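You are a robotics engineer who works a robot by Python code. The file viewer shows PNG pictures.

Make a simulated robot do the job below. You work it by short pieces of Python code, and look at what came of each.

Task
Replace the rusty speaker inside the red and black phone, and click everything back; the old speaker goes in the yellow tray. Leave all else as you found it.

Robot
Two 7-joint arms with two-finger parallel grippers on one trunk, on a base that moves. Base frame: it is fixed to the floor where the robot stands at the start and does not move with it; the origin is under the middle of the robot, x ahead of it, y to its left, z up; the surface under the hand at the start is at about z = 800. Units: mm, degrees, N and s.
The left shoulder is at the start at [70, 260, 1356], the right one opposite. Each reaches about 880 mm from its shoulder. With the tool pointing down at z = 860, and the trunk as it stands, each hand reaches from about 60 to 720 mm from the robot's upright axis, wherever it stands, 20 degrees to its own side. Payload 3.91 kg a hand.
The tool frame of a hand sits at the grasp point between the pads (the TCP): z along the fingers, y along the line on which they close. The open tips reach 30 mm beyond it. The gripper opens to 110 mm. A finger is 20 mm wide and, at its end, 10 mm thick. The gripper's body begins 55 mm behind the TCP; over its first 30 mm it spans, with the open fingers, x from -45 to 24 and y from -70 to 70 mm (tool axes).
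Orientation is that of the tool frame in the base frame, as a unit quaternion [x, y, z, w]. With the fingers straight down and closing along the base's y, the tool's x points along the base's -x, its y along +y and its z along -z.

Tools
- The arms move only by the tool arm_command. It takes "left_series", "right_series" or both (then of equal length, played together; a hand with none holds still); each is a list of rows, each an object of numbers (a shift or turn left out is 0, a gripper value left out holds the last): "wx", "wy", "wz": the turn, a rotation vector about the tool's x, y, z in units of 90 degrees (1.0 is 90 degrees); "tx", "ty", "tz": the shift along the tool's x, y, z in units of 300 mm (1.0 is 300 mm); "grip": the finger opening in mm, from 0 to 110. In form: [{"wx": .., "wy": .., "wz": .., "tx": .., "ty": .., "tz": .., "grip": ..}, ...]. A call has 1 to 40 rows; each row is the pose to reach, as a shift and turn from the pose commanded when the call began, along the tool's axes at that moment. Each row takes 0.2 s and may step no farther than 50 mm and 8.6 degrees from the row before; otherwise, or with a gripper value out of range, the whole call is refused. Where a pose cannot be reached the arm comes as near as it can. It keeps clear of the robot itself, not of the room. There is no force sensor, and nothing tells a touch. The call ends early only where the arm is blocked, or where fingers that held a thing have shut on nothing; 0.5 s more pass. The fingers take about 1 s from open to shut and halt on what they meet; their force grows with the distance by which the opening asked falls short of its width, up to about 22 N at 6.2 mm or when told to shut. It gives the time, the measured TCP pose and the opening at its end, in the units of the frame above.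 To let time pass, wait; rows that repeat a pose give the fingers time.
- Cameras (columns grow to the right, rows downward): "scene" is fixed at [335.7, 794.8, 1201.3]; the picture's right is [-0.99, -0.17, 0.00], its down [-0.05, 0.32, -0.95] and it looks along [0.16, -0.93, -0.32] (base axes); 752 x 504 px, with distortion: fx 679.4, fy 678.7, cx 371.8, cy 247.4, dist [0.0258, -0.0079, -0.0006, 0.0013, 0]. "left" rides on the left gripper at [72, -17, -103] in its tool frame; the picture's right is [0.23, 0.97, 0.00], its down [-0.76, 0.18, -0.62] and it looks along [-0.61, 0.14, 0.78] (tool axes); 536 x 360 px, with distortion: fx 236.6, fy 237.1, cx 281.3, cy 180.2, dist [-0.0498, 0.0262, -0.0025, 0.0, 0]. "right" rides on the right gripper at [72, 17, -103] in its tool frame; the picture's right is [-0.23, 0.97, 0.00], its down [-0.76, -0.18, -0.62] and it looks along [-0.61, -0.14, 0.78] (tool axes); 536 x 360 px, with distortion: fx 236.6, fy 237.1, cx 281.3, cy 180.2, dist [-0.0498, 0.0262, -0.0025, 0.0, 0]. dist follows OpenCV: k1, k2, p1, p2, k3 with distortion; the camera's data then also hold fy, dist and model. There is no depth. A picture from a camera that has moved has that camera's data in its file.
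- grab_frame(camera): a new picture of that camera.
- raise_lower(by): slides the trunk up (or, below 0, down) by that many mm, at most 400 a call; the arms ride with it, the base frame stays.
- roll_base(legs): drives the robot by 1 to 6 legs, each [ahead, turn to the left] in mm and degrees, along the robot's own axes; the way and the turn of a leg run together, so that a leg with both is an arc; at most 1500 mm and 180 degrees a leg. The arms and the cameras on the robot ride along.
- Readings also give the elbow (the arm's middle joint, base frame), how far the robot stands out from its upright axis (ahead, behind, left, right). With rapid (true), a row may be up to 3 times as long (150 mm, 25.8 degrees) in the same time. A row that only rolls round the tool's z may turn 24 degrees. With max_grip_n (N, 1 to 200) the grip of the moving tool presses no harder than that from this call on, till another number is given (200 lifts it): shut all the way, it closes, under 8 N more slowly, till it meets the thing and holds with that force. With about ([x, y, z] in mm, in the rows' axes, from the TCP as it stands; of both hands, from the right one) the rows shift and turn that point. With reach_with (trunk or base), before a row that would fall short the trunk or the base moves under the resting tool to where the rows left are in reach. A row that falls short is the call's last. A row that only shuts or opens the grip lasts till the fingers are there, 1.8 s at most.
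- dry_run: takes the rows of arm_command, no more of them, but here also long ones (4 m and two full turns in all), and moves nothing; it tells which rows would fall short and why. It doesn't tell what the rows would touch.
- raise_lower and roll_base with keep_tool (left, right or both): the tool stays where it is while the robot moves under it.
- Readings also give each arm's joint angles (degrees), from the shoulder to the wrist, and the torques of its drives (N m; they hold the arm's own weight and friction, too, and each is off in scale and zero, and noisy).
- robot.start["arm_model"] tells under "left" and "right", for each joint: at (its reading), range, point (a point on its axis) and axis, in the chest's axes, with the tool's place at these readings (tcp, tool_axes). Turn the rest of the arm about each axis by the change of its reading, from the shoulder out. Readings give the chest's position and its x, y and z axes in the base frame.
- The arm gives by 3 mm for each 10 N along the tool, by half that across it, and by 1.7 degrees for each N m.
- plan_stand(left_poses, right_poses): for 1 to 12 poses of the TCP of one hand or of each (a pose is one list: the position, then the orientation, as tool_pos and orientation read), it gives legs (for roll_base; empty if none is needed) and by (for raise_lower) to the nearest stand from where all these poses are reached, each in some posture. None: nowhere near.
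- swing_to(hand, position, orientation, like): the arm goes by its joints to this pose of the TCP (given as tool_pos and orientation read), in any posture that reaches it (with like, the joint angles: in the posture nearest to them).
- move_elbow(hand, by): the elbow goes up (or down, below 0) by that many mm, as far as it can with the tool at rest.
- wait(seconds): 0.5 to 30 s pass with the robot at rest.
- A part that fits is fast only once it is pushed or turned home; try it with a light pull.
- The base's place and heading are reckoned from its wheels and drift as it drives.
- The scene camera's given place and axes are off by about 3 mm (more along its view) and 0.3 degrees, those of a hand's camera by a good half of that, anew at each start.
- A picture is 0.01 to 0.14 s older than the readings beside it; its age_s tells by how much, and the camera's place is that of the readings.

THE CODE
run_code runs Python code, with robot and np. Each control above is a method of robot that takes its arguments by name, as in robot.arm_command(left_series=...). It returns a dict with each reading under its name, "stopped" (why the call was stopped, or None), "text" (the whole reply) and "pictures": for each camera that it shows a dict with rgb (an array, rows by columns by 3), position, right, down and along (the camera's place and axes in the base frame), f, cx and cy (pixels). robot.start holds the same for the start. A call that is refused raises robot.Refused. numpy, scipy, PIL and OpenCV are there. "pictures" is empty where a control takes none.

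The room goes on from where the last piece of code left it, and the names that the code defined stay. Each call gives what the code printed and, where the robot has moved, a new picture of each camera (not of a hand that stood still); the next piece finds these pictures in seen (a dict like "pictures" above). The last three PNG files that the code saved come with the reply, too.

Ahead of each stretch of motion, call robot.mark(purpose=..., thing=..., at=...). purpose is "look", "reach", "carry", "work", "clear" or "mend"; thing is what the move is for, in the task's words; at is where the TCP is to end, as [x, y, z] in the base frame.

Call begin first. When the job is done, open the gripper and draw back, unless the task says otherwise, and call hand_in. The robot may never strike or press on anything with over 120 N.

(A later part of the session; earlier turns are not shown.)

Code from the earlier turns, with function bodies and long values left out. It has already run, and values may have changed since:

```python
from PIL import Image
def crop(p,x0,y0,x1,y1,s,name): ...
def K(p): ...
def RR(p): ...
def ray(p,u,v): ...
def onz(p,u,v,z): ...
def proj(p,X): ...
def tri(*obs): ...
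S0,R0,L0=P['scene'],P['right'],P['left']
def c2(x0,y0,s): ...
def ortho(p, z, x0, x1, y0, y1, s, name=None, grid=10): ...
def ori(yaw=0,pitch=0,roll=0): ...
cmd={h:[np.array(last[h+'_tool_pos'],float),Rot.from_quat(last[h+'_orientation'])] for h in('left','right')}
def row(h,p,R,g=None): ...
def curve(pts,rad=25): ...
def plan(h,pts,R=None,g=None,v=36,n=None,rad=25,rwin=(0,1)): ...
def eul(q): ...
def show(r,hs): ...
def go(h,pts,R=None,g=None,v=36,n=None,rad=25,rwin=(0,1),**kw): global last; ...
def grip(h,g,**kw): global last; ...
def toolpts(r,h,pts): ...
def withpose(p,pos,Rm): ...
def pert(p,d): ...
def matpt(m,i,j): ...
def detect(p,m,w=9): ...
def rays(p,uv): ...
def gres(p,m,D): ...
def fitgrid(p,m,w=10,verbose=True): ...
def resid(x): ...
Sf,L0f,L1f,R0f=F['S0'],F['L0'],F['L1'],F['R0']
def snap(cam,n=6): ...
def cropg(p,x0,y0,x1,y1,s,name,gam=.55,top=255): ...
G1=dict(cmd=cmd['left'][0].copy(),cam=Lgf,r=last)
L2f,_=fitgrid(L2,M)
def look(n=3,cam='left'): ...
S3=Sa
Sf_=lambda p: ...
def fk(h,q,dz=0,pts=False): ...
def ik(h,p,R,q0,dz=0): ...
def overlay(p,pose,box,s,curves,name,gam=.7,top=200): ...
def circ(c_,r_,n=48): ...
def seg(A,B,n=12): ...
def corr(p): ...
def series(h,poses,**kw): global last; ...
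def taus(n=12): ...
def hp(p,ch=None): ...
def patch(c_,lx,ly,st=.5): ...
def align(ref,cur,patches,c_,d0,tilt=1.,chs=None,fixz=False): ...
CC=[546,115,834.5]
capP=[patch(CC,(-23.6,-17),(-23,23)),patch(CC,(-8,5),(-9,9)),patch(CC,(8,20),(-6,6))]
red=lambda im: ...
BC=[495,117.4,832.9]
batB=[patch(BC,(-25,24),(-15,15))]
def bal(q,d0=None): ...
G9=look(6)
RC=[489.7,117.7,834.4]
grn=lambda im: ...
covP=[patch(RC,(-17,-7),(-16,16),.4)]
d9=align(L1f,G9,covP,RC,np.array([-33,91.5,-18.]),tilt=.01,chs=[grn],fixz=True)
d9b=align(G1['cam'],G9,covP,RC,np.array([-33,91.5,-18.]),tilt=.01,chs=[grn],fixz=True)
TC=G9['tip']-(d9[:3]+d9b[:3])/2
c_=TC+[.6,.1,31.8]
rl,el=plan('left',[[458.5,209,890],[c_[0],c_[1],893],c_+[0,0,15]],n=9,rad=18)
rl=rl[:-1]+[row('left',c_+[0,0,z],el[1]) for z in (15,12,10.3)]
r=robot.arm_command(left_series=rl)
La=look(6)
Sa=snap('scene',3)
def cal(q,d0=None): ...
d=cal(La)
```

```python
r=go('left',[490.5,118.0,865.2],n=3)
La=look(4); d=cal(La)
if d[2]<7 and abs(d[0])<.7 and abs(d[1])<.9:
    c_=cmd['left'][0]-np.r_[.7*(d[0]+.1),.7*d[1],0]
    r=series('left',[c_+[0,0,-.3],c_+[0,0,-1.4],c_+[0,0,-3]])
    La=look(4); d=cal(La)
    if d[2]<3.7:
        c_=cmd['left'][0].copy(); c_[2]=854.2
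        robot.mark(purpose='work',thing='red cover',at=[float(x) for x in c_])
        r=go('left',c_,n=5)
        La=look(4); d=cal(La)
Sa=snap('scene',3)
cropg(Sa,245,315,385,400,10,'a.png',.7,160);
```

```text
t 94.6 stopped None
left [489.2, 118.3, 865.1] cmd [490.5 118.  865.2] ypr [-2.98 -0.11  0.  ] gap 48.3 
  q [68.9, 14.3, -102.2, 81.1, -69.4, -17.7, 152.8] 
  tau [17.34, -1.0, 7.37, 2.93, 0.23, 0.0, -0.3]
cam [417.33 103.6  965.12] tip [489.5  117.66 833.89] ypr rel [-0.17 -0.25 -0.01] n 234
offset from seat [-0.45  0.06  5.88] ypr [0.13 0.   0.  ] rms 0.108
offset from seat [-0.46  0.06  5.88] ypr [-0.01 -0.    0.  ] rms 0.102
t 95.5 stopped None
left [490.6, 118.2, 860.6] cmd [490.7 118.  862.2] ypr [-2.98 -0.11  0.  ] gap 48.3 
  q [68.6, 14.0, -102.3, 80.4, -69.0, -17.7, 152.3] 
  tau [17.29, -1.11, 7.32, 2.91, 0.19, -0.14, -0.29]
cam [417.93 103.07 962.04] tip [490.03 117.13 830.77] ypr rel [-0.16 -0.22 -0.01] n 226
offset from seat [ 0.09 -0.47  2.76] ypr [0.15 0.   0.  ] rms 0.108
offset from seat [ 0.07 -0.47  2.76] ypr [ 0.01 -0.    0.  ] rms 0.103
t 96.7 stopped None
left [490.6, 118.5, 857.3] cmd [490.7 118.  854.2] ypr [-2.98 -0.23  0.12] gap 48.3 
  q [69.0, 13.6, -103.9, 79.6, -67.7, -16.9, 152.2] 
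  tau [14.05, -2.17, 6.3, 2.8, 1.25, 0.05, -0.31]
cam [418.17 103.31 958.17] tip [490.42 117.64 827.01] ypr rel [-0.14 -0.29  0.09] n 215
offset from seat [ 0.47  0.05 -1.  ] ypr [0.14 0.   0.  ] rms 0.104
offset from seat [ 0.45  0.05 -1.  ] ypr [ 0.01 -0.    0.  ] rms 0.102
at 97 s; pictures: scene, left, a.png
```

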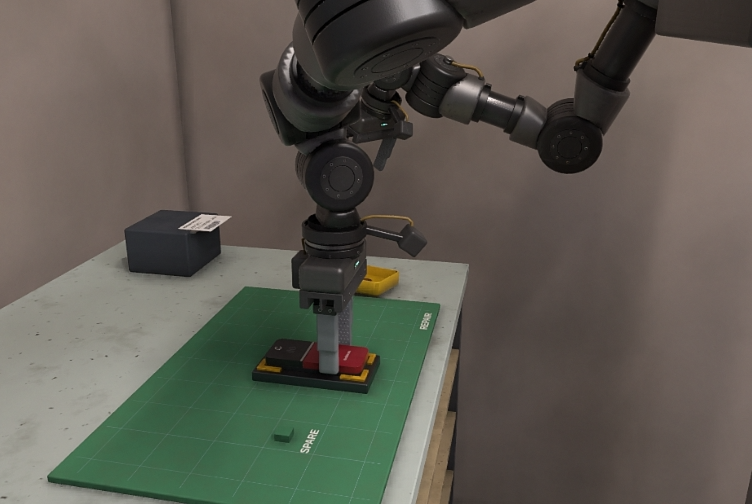

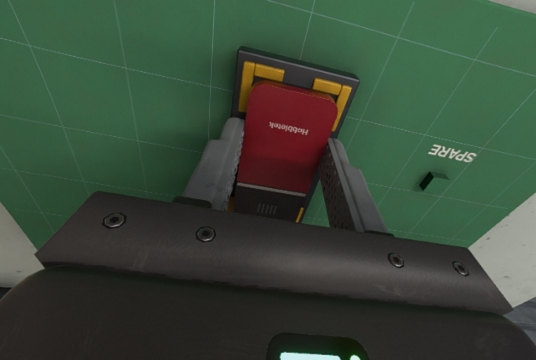

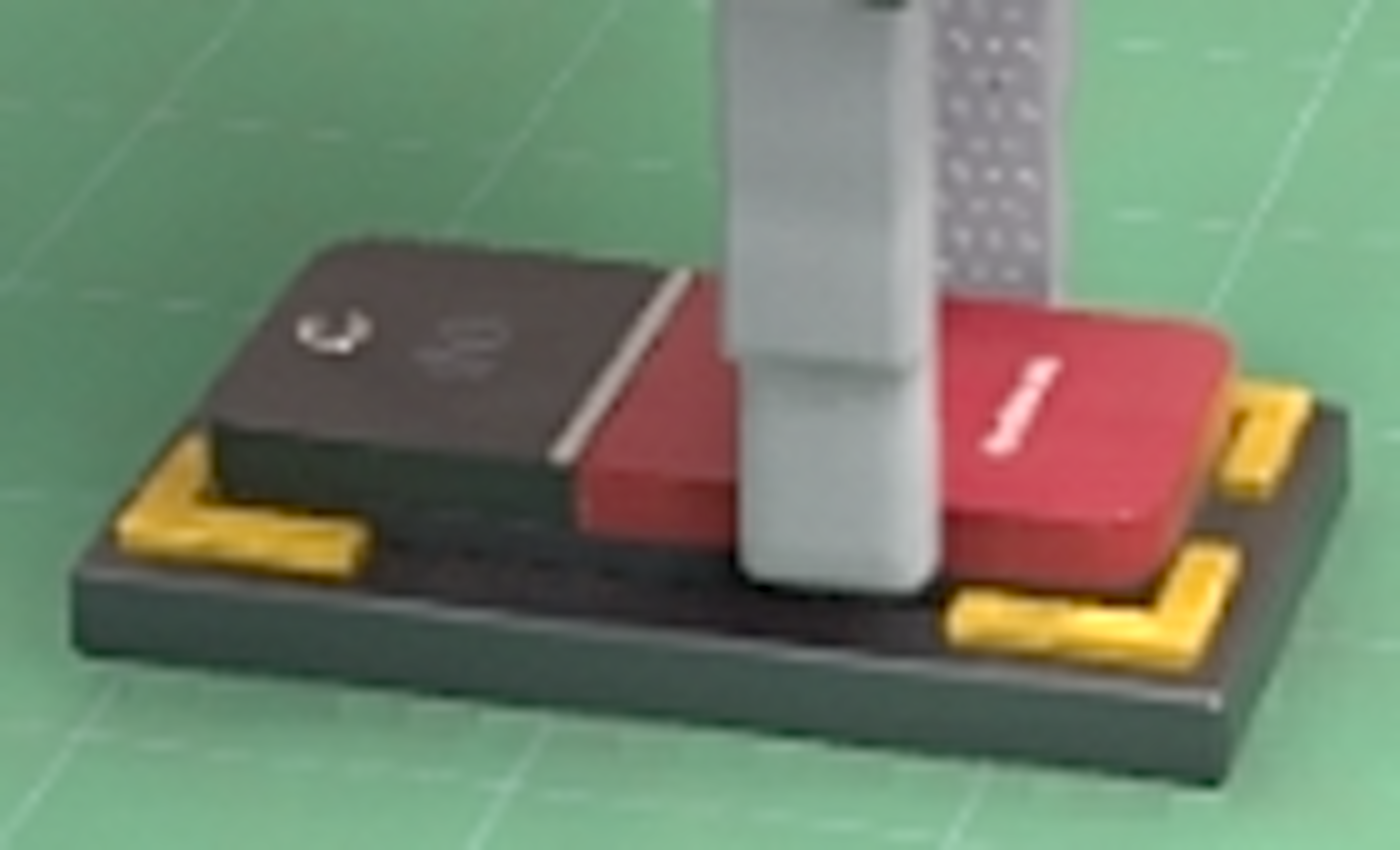

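```python
cal(La,np.zeros(3))
r=series('left',[[490.7,118.1,856.5],[490.7,118.2,858.7],[490.7,118.2,860.1]])
La=look(4); d=cal(La,np.zeros(3))
if La['tip'][2]<827.35:
    robot.mark(purpose='clear',thing='red cover',at=[490.7,118.2,860.1])
    grip('left',66)
    La=look(4); d=cal(La,np.zeros(3))
Sa=snap('scene',3)
cropg(Sa,245,315,385,400,10,'a.png',.7,160);
```

```text
offset from seat [-0.01 -0.08 -0.  ] ypr [ 0.11 -0.   -0.  ] rms 0.106
offset from seat [-0.02 -0.08  0.  ] ypr [-0.03 -0.    0.  ] rms 0.097
t 97.5 stopped None
left [490.7, 118.5, 857.4] cmd [490.7 118.2 860.1] ypr [-2.98 -0.11  0.12] gap 48.3 
  q [69.0, 13.8, -103.8, 80.1, -67.9, -17.0, 152.5] 
  tau [19.32, -1.89, 9.12, 3.5, 0.35, -0.04, -0.24]
cam [418.41 103.51 958.37] tip [490.44 117.67 827.07] ypr rel [-0.17 -0.18  0.04] n 216
offset from seat [ 0.06 -0.05 -0.  ] ypr [ 0.11 -0.   -0.  ] rms 0.106
offset from seat [ 0.04 -0.05  0.  ] ypr [-0.03 -0.    0.  ] rms 0.097
t 98.4 stopped None
left [490.7, 117.2, 858.7] cmd [490.7 118.2 860.1] ypr [-2.98 -0.11  0.12] gap 65.4 
  q [69.2, 13.6, -103.6, 80.1, -68.2, -16.9, 152.6] 
  tau [17.57, -0.54, 7.26, 2.78, 0.08, -0.06, -0.29]
cam [418.83 102.33 960.42] tip [490.86 116.52 829.13] ypr rel [-0.16 -0.19  0.05] n 216
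offset from seat [-0.01 -0.04 -0.  ] ypr [ 0.04  0.   -0.  ] rms 0.094
offset from seat [-0.02 -0.03  0.  ] ypr [-0.11 -0.    0.  ] rms 0.096
at 98 s; pictures: scene, left, a.png
```

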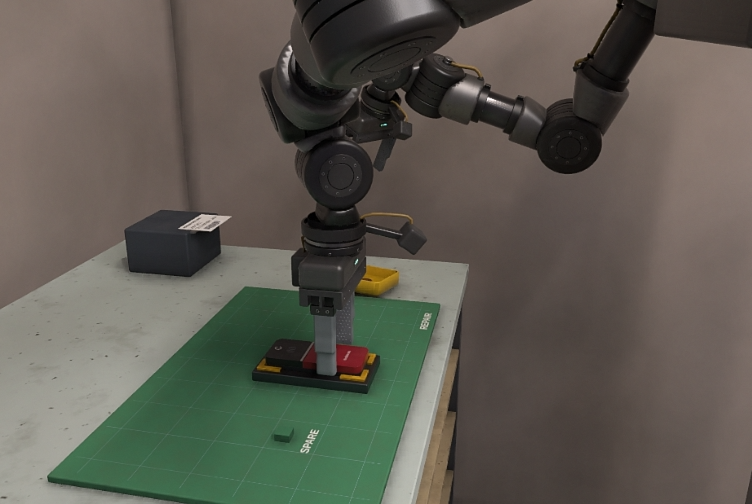

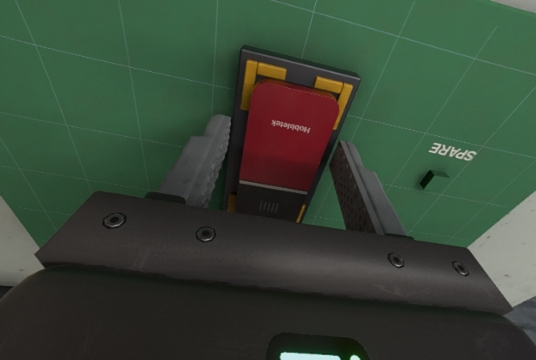

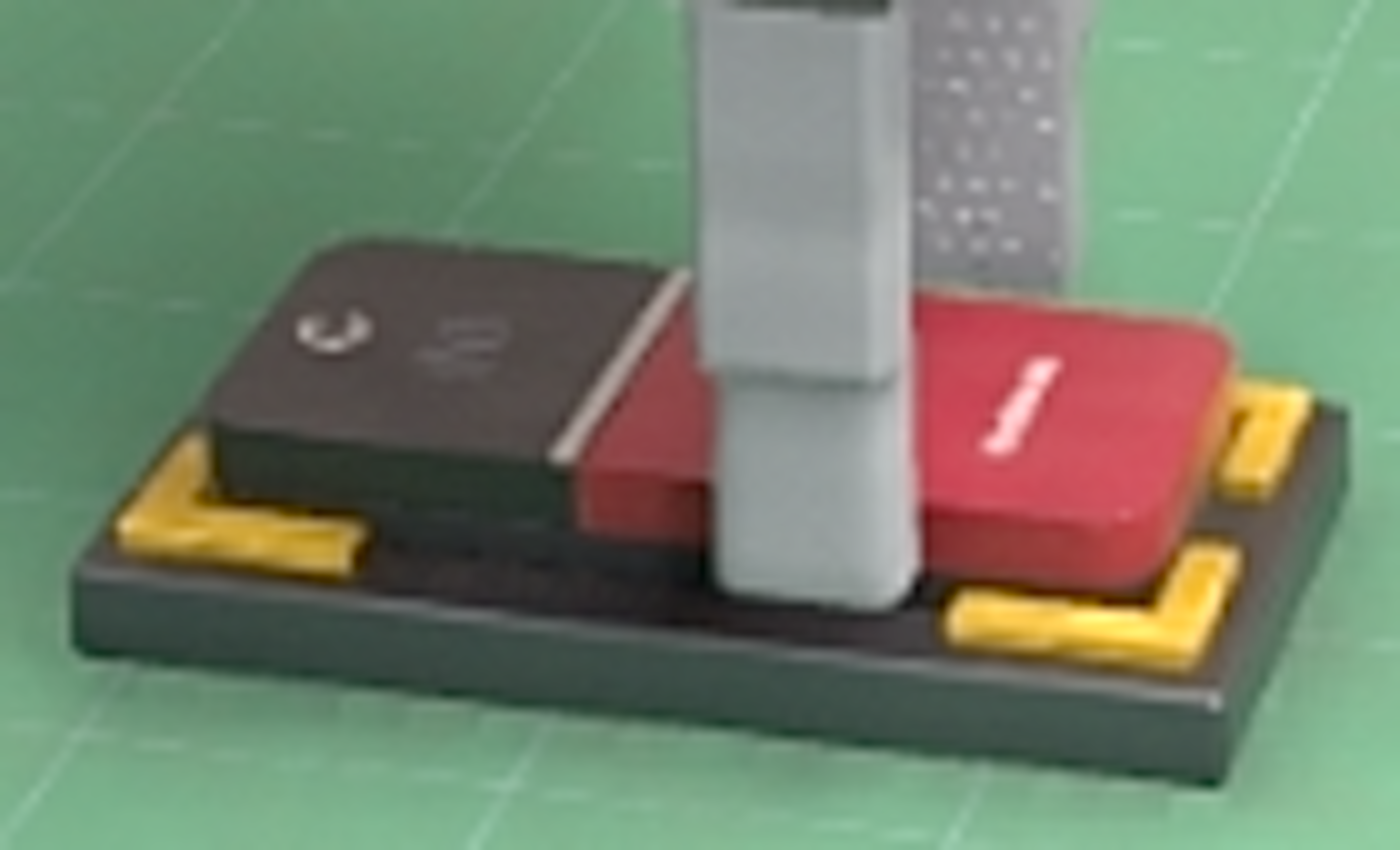

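```python
robot.mark(purpose='clear',thing='red and black phone',at=[495,135,985])
r=go('left',[[490.7,118.2,915],[495,135,985]],g=110,v=32)
La=look(4); Sa=snap('scene',6)
cal(La,np.zeros(3)); align(L1f,La,capP,CC,np.zeros(3),tilt=.01,fixz=True)
Image.fromarray(np.hstack([cropg(q,240,250,410,450,4,None,.7,200) for q in (S0,Sa)])).save('a.png')
cropg(La,0,0,360,160,4,'b.png',.8,220);
```

```text
t 99.9 stopped None
left [495.1, 134.7, 984.2] cmd [495. 135. 985.] ypr [-2.98 -0.11  0.12] gap 109.9 
  q [85.9, 18.4, -105.4, 98.0, -74.0, -6.3, 166.3] 
  tau [18.45, -0.19, 8.29, 1.69, 0.03, -0.03, -0.29]
cam [ 422.3   120.3  1085.79] tip [494.34 134.52 954.51] ypr rel [-0.13 -0.19  0.04] n 421
offset from seat [-0.08 -0.16  0.  ] ypr [-0.05 -0.   -0.  ] rms 0.164
offset from seat [-0.09 -0.14  0.  ] ypr [-0.18 -0.   -0.  ] rms 0.215
offset from seat [-0.07 -0.09 -0.  ] ypr [-0.43  0.   -0.  ] rms 0.298
at 100 s; pictures: scene, left, a.png, b.png
```

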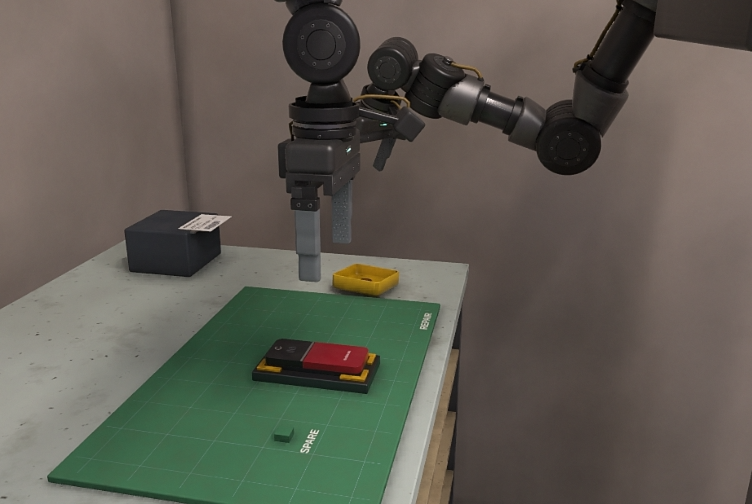

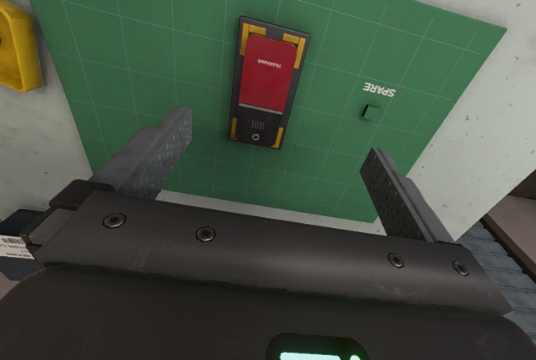

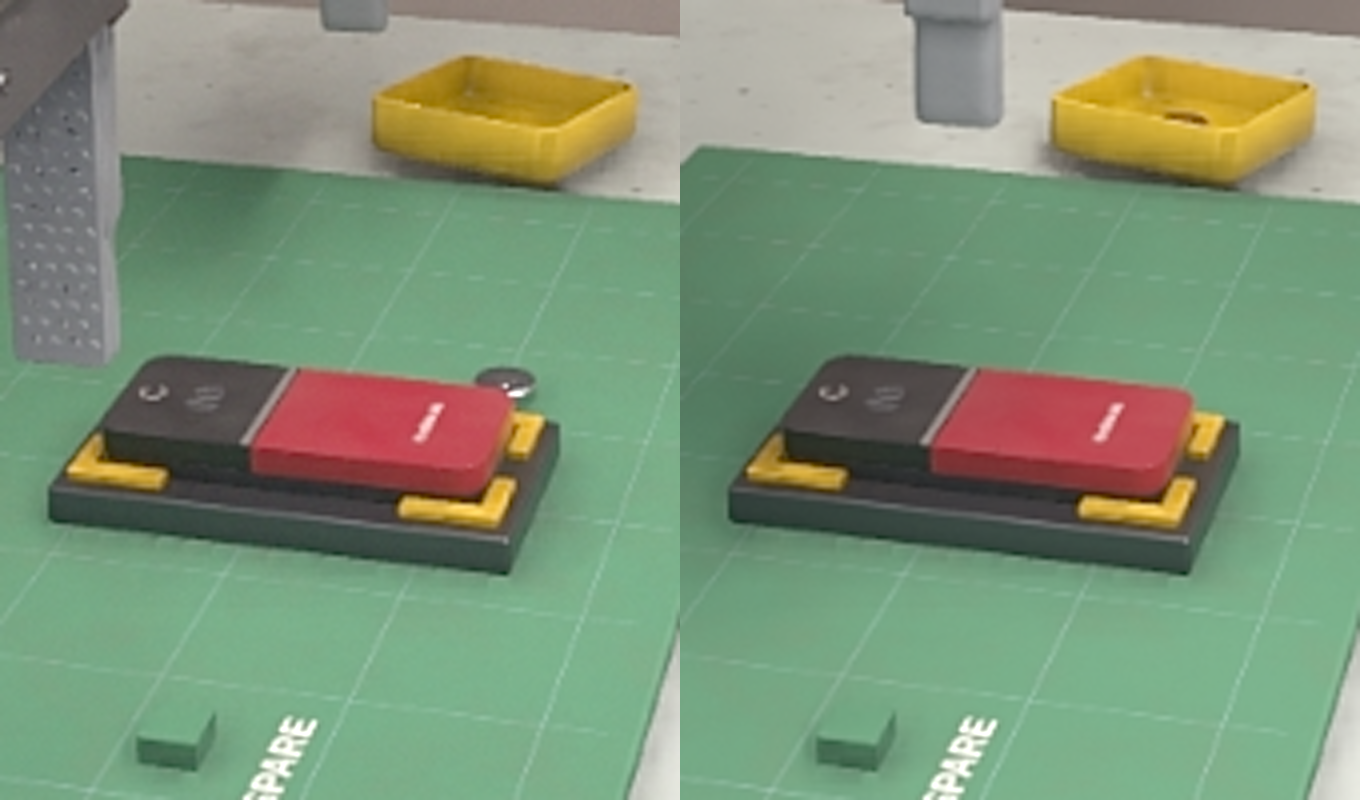

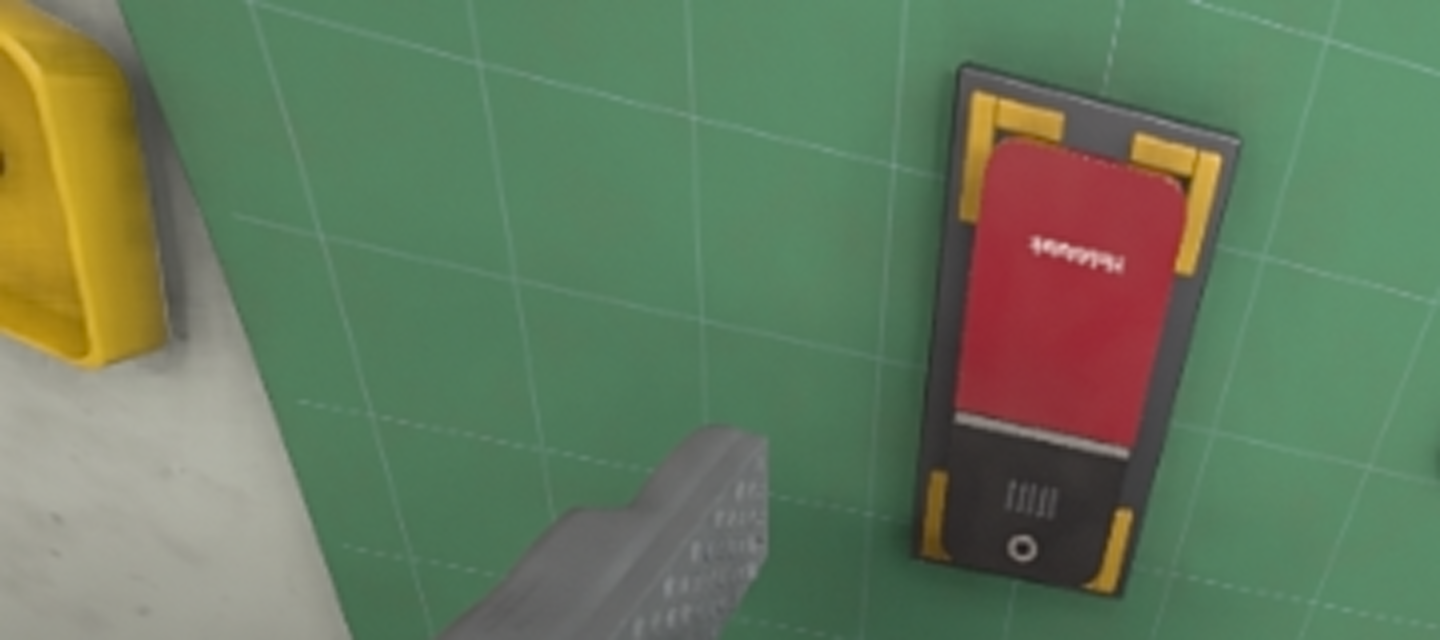

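Request:
hand_in()

```text
Handed in.
```

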